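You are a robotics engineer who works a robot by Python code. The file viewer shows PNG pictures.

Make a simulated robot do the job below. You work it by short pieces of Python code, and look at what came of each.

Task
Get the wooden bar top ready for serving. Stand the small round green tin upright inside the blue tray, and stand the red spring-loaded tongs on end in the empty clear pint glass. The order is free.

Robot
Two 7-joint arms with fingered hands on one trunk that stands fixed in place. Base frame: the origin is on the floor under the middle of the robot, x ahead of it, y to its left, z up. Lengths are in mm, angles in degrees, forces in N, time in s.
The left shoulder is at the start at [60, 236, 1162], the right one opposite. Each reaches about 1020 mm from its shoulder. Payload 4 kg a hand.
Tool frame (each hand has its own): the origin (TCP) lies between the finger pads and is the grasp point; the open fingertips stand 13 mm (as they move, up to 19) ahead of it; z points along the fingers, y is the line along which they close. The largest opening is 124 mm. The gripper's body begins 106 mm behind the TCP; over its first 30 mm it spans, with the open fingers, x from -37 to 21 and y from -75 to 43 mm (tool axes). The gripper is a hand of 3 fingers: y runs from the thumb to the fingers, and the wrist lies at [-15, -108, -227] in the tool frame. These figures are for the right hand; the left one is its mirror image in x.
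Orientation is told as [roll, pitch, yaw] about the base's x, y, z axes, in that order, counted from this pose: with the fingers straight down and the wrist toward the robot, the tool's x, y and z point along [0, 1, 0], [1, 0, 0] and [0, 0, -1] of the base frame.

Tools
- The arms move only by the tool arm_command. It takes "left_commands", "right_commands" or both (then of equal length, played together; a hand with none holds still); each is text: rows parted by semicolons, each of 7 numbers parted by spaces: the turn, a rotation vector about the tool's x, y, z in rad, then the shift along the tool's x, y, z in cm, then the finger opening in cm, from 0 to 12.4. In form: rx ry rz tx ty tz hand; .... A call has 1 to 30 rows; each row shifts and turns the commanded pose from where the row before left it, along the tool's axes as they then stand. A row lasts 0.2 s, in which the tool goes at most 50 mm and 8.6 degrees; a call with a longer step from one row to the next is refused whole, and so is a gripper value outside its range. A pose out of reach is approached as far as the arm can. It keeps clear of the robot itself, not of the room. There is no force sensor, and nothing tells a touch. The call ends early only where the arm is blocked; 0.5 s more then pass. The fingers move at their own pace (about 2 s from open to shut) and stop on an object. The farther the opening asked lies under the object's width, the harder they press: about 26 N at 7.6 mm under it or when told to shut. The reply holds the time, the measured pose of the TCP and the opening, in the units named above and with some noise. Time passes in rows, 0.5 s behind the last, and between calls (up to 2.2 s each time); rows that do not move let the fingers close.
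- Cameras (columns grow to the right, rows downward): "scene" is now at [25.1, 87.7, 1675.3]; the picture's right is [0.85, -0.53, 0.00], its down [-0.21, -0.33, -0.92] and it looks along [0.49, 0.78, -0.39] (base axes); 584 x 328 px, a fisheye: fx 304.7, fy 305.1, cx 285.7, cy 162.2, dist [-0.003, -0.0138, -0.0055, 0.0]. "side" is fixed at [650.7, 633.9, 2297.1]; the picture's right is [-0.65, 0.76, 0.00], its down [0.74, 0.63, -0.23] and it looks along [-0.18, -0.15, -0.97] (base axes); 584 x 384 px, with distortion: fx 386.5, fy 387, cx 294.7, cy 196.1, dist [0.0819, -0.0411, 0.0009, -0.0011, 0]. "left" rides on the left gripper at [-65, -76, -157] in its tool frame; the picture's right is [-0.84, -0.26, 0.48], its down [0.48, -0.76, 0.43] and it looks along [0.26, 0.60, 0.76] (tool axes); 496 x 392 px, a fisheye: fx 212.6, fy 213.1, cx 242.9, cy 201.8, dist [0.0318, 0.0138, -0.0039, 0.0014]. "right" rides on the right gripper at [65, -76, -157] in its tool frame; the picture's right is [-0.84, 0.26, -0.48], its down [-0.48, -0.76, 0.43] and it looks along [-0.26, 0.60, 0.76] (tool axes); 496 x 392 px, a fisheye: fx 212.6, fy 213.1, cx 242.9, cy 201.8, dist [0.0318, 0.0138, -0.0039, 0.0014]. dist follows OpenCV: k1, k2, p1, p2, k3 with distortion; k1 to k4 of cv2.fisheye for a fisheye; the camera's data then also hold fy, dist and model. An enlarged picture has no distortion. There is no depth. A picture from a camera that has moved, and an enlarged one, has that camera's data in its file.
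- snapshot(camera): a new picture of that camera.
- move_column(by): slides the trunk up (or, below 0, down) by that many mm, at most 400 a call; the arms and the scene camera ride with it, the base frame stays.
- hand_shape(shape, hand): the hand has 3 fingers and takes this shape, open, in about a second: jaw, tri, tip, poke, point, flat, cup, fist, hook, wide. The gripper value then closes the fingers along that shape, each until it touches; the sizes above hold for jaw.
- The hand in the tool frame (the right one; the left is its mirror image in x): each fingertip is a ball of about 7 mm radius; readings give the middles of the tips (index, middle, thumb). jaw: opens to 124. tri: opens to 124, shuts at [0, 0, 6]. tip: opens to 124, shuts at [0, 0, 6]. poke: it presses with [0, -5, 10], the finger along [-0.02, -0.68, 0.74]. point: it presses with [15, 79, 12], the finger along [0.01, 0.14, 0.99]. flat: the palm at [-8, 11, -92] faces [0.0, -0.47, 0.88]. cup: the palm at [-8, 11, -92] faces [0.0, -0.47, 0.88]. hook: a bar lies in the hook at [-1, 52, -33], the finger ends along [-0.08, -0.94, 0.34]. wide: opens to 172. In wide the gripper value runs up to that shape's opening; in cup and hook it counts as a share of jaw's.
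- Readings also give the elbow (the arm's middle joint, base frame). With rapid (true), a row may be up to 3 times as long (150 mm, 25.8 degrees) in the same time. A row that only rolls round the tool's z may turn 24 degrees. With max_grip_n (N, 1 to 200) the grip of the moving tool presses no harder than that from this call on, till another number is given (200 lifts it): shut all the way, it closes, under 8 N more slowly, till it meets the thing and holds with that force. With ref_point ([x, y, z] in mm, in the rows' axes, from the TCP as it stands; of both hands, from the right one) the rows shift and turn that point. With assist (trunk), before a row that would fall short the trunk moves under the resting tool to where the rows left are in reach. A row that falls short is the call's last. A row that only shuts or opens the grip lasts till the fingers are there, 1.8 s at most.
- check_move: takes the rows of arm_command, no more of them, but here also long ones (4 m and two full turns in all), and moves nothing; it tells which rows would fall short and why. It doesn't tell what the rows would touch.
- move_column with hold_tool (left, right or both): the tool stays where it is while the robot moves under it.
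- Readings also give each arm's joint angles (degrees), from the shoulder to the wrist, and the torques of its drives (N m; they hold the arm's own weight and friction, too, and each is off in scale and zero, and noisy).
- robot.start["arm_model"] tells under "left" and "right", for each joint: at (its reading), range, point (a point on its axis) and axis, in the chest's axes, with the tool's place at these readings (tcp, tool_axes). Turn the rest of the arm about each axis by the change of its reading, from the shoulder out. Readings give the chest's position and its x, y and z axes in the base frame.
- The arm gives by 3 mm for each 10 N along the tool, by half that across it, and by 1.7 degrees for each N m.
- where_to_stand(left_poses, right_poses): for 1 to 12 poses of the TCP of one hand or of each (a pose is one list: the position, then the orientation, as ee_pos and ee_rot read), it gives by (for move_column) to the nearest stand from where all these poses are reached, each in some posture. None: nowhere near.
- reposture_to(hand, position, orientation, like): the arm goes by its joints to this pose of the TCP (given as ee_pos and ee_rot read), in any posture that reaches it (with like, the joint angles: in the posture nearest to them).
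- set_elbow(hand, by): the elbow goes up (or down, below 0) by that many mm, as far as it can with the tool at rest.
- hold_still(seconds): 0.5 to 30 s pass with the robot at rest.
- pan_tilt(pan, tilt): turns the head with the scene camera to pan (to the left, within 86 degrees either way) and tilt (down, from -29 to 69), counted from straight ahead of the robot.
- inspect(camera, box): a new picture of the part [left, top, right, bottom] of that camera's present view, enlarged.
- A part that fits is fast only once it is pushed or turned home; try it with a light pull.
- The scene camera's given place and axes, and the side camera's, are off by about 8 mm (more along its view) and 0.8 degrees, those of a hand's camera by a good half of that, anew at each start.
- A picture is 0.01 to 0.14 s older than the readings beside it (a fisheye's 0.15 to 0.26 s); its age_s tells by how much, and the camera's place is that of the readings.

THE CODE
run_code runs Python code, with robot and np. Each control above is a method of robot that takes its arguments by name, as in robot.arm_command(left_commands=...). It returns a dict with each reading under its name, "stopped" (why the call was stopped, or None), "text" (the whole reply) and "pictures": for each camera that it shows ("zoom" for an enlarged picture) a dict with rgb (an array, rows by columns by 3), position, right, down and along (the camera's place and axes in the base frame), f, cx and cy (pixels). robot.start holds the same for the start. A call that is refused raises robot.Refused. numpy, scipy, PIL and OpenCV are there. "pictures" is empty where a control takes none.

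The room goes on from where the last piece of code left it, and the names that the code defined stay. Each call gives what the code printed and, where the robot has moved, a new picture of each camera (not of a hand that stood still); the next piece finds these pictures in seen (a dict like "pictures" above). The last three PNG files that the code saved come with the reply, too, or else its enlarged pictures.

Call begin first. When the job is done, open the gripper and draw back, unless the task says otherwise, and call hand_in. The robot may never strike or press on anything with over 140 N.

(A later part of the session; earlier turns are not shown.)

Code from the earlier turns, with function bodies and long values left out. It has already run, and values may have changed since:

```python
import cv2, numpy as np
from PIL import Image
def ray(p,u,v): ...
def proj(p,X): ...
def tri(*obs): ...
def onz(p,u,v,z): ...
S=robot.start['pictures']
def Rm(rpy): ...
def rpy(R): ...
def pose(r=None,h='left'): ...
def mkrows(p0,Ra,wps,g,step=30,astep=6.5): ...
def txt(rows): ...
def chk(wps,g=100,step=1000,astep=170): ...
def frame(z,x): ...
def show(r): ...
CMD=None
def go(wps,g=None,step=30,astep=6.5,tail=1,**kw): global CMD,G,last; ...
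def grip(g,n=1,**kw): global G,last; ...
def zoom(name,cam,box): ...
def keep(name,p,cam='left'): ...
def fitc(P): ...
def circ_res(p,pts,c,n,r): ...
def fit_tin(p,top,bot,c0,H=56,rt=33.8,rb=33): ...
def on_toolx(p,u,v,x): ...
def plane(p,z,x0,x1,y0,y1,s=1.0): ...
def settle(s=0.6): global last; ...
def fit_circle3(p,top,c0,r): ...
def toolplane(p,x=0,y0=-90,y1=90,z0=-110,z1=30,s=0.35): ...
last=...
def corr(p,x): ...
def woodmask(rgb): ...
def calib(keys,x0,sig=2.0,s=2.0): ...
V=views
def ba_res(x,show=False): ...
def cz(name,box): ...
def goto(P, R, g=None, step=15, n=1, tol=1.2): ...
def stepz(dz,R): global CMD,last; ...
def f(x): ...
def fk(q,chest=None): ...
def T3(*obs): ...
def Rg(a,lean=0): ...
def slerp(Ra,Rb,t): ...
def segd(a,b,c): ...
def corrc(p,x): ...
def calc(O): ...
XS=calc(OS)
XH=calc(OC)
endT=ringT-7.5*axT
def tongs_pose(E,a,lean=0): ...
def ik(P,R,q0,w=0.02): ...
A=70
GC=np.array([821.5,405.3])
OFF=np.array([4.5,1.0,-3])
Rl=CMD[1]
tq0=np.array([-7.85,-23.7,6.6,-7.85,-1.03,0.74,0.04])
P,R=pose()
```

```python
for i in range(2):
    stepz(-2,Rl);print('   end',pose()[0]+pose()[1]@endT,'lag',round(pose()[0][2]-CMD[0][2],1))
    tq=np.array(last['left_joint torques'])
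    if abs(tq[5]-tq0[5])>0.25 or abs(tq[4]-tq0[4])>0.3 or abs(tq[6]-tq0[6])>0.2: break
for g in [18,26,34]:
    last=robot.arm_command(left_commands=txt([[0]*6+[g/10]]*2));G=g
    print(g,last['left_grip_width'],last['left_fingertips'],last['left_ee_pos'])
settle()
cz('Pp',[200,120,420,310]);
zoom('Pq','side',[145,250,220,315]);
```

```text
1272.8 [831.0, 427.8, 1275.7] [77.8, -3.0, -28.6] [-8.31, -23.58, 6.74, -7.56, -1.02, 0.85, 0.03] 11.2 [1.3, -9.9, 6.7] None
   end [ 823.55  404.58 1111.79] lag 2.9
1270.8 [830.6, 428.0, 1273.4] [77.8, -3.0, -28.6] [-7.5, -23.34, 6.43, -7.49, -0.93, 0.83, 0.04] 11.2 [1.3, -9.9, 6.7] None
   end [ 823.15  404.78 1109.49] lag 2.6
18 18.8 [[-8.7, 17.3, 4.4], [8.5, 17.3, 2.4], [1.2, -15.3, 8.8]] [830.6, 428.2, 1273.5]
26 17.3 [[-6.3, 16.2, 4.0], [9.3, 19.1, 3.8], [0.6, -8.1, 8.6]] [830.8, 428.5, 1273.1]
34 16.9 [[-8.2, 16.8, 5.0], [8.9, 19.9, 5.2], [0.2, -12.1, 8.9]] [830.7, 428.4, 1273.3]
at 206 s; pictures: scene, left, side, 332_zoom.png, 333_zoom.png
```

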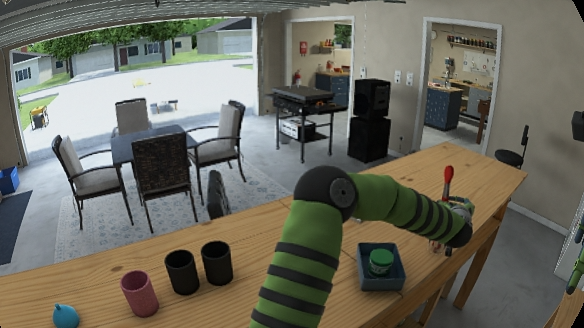

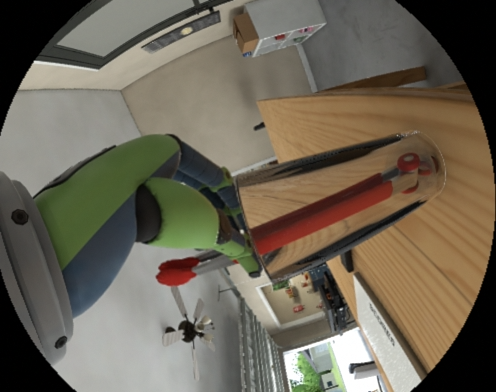

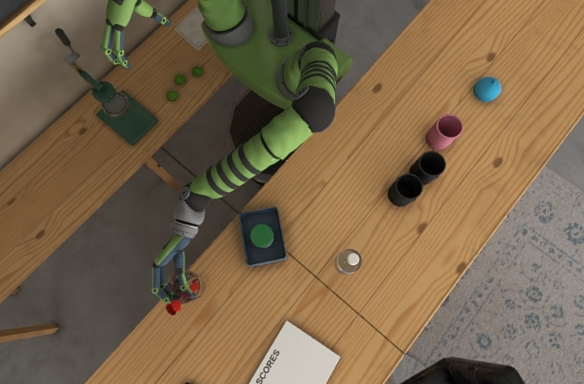

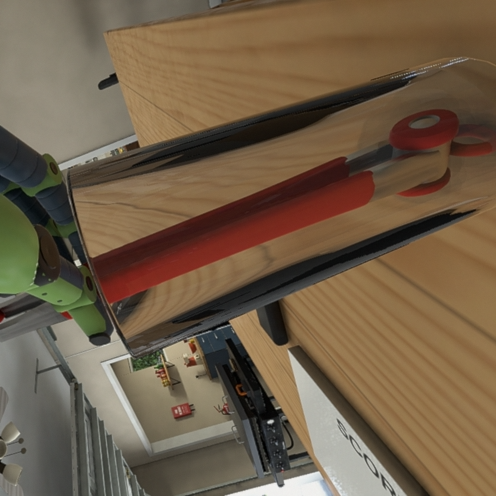

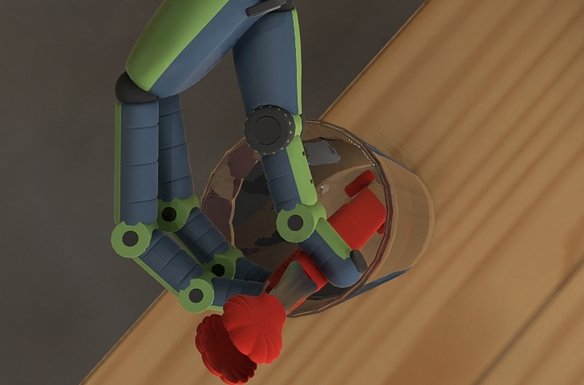

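```python
grip(75,n=3);settle(1.5);show(last)
cz('Pr',[130,110,460,330]);
zoom('Ps','side',[140,250,225,325]);
zoom('Pt','right',[70,50,170,150]);
```

```text
t 207.6 stopped None pos [830.7, 428.3, 1273.5] rot [78.1, -3.0, -28.4] grip 74.4
 q [19.3, 34.2, 25.8, 94.0, -144.4, 49.2, 40.2] elbow [305.7, 405.8, 1478.7] chest [1.9, 1.6, 1211.0]
 tq [-8.04, -22.97, 6.58, -7.04, -0.69, 0.61, 0.02] tips [[-7.9, 44.9, 5.2], [9.3, 44.8, 5.0], [-0.4, -44.8, 4.8]]
t 209.1 stopped None pos [830.7, 428.3, 1273.5] rot [78.1, -3.0, -28.4] grip 74.3
 q [19.3, 34.2, 25.8, 94.0, -144.4, 49.2, 40.2] elbow [305.7, 405.8, 1478.7] chest [1.9, 1.6, 1211.0]
 tq [-8.25, -23.0, 6.46, -7.14, -0.66, 0.59, 0.05] tips [[-7.9, 44.9, 5.2], [9.3, 44.8, 5.0], [0.2, -43.7, 5.3]]
at 209 s; pictures: scene, left, side, 337_zoom.png, 338_zoom.png, 339_zoom.png
```

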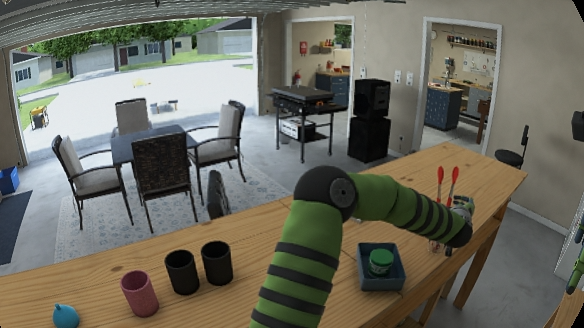

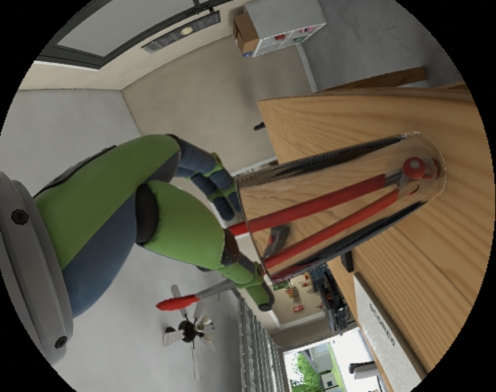

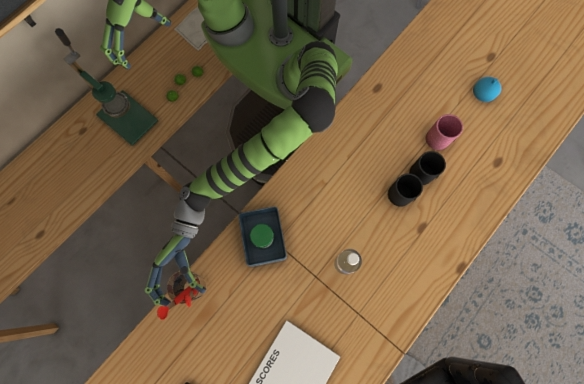

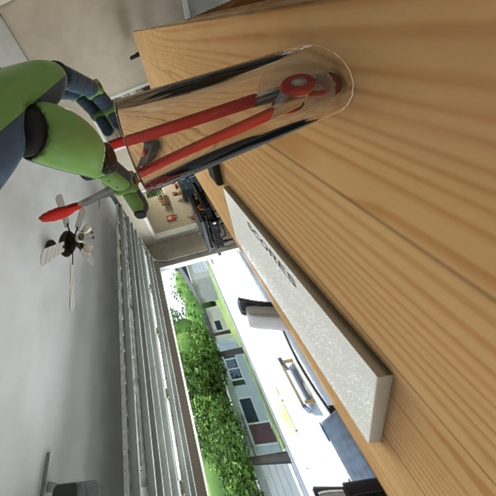

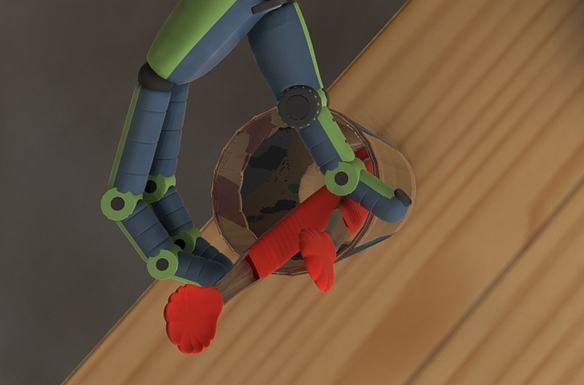

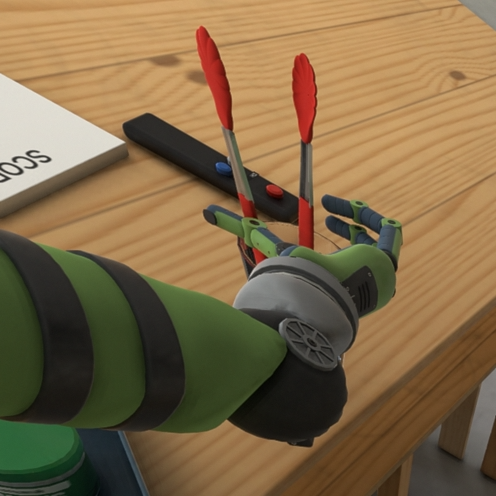

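```python
grip(112,n=3);settle()
P,R=CMD
wps=[(P+R@np.array([8,0,-20.]),R),(P+R@np.array([25,0,-80.]),R),(P+R@np.array([60,0,-130.]),R)]
chk(wps,g=112)
go(wps,step=12);settle(1.5)
cz('Pu',[180,130,420,330]);
zoom('Pv','side',[140,250,225,325]);
```

```text
t 210.2 stopped None pos [830.7, 428.3, 1273.5] rot [78.1, -3.0, -28.4] grip 111.8
 q [19.3, 34.2, 25.8, 94.0, -144.4, 49.2, 40.2] elbow [305.7, 405.8, 1478.7] chest [1.9, 1.6, 1211.0]
 tq [-7.93, -23.06, 6.41, -7.29, -0.69, 0.58, 0.07] tips [[-8.1, 62.5, 4.5], [9.5, 62.9, 5.7], [-0.3, -64.3, 3.5]]
every row is in reach
left fingertips at the last pose, as now bent (base frame): [[834.0, 305.0, 1352.0], [835.0, 309.0, 1368.0], [722.0, 365.0, 1353.0]]
t 214.1 stopped None pos [772.7, 329.9, 1356.4] rot [78.0, -2.9, -28.5] grip 111.7
 q [11.0, 25.6, 30.5, 101.0, -130.0, 57.4, 31.5] elbow [261.5, 373.8, 1525.5] chest [1.6, 1.4, 1211.1]
 tq [-7.52, -19.93, 5.88, -7.85, -0.74, 0.51, 0.01] tips [[-8.1, 62.5, 4.5], [9.5, 62.9, 5.7], [-0.3, -64.3, 3.5]]
 err [-2.33 -1.92 -0.74] [ 0.45  0.07 -0.36]
at 216 s; pictures: scene, left, side, 346_zoom.png, 347_zoom.png
```

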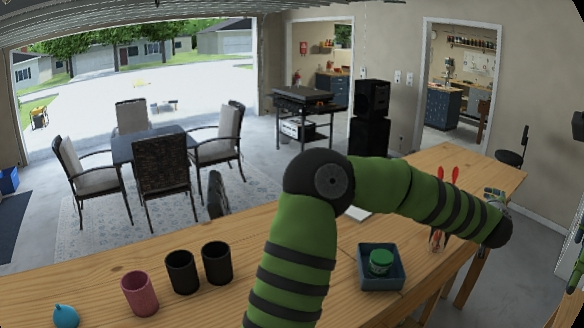

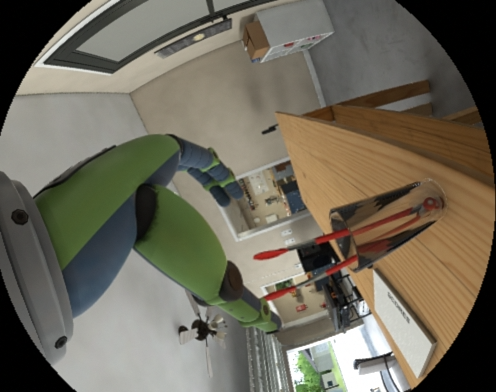

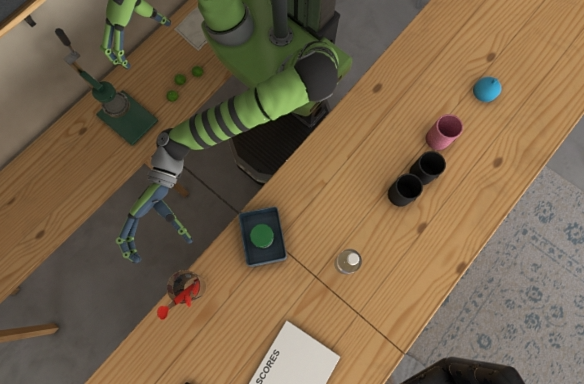

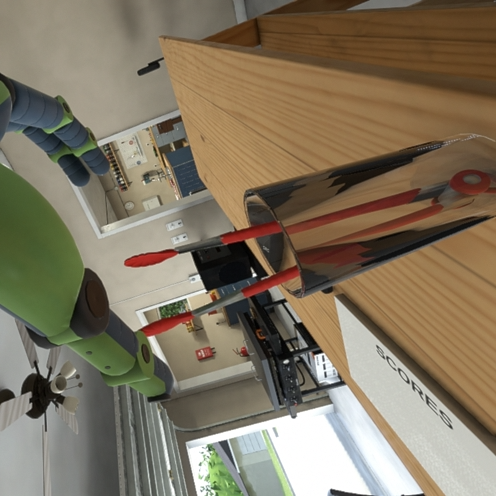

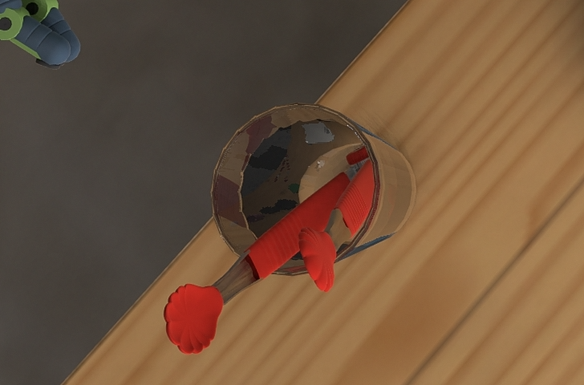

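```python
P,R=CMD
Rh=Rm([0,0,10])
wps=[([740,310,1520],R),([600,400,1570],slerp(R,Rh,.45)),([330,450,1540],Rh)]
r=chk(wps,g=124)
if 'every row is in reach' in r['text']:
    go(wps,g=124,step=25,astep=5);settle(3)
zoom('Fa','scene',[345,150,495,300]);
zoom('Fb','side',[140,195,300,330]);
zoom('Fc','right',[20,45,170,195]);
```

```text
every row is in reach
left fingertips at the last pose, as now bent (base frame): [[394.0, 452.0, 1537.0], [391.0, 469.0, 1536.0], [268.0, 438.0, 1538.0]]
t 222.3 stopped None pos [328.4, 449.2, 1542.5] rot [0.5, -0.1, 10.0] grip 117.3
 q [16.4, -26.8, 6.1, 86.1, -13.2, 78.7, -9.3] elbow [-73.6, 320.4, 1578.0] chest [2.3, 0.6, 1211.7]
 tq [0.16, -1.27, 3.41, -7.15, 0.15, -0.77, 0.11] tips [[-8.3, 68.2, 5.1], [8.2, 69.5, 4.0], [-0.2, -68.6, 1.8]]
 err [-1.6 -0.8  2.5] [ 0.51 -0.01  0.  ]
at 227 s; pictures: scene, left, side, 352_zoom.png, 353_zoom.png, 354_zoom.png
```

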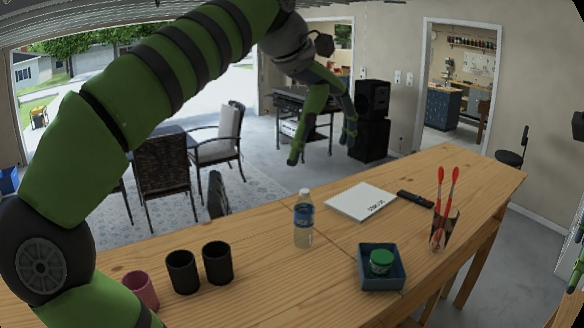

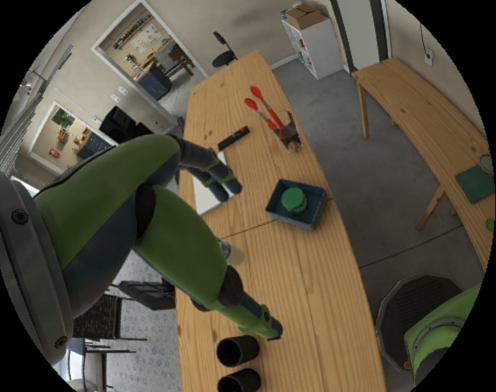

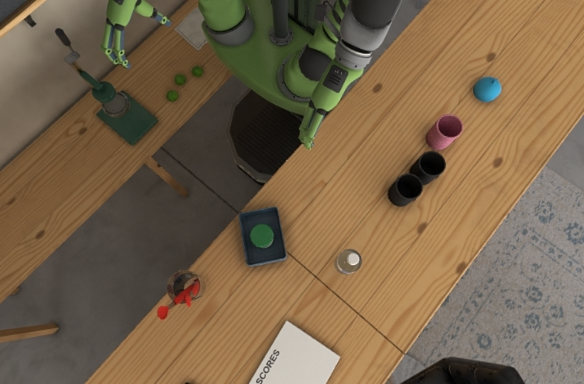

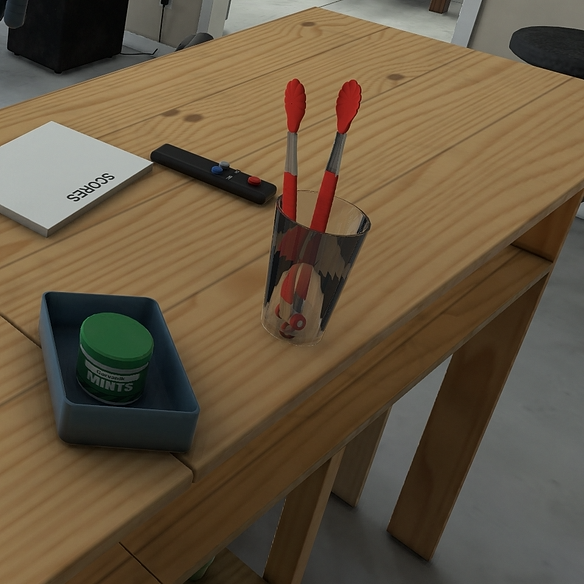

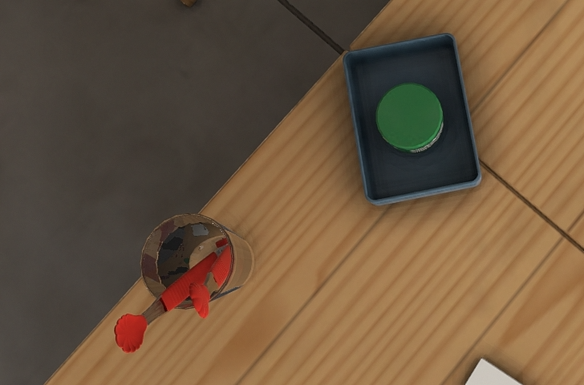

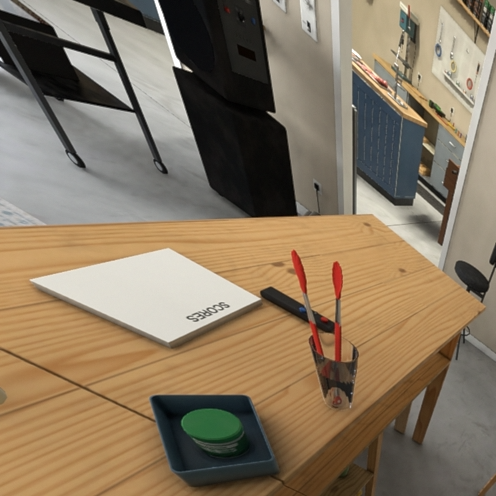

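```python
fa=corrc(V['Fa'],XH);fb=corrc(V['Fb'],XS)
tA=tri((fa,295,79),(fb,197,295));tB=tri((fa,353,80),(fb,127,332));print(tA,tB)
sA=tri((fa,290,173),(fb,217,274));sB=tri((fa,331,172),(fb,162,303));print(sA,sB)
ax=(tA[0]+tB[0]-sA[0]-sB[0])/2;print('lean',np.degrees(np.arccos(ax[2]/np.linalg.norm(ax))))
low=(tA[0]+tB[0])/2-ax/np.linalg.norm(ax)*282;print('low end',low)
pv=corrc(V['Pv'],XS)
print('rim',fitc([onz(pv,u,v,1254) for u,v in [(211,190),(222,148),(255,115),(300,103),(345,117),(375,152),(381,195),(366,240),(232,250)]])[:2])
settle(10)
now=robot.snapshot(camera='side')['pictures']['side']['rgb']
zoom('Fd','side',[140,195,300,330])
print('change in 10 s',np.abs(cv2.GaussianBlur(V['Fd']['rgb'],(5,5),0).astype(int)-cv2.GaussianBlur(V['Fb']['rgb'],(5,5),0)).max())
d=np.abs(cv2.GaussianBlur(now,(3,3),0).astype(int)-cv2.GaussianBlur(S['side']['rgb'],(3,3),0)).max(2)
Image.fromarray(np.concatenate([S['side']['rgb'],now,np.repeat(np.clip(d*4,0,255).astype(np.uint8)[...,None],3,2)],1)).save('cmp.png')
```

```text
(array([ 814.71,  463.13, 1386.63]), array([1.29, 1.29])) (array([ 873.54,  437.69, 1380.48]), array([0.96, 0.96]))
(array([ 809.21,  444.99, 1288.24]), array([0.14, 0.14])) (array([ 858.52,  426.09, 1282.9 ]), array([1.71, 1.71]))
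lean 10.448403633079279
low end [ 815.07  408.33 1106.23]
rim (array([823.86, 410.65]), np.float64(43.469753130711275))
change in 10 s 3
at 240 s; pictures: scene, side, cmp.png
```

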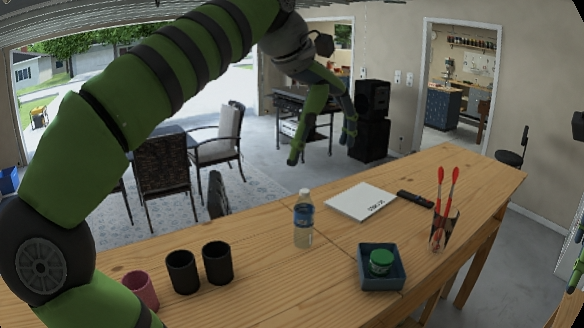

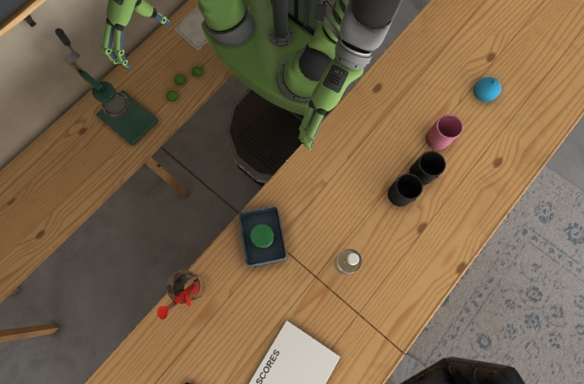

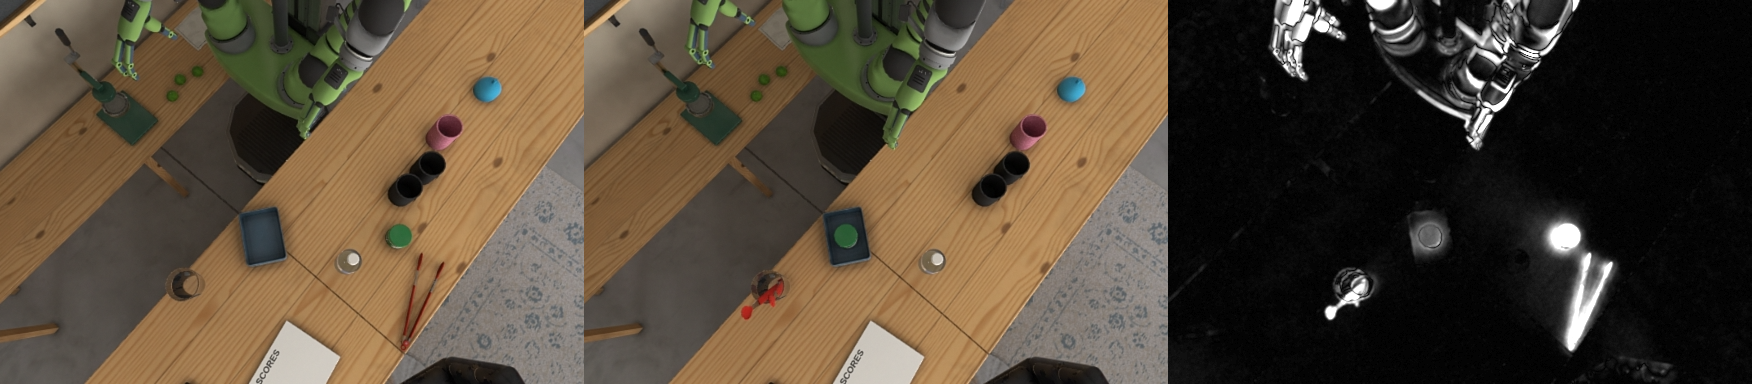

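Request:
hand_in()

```text
Handed in.
```

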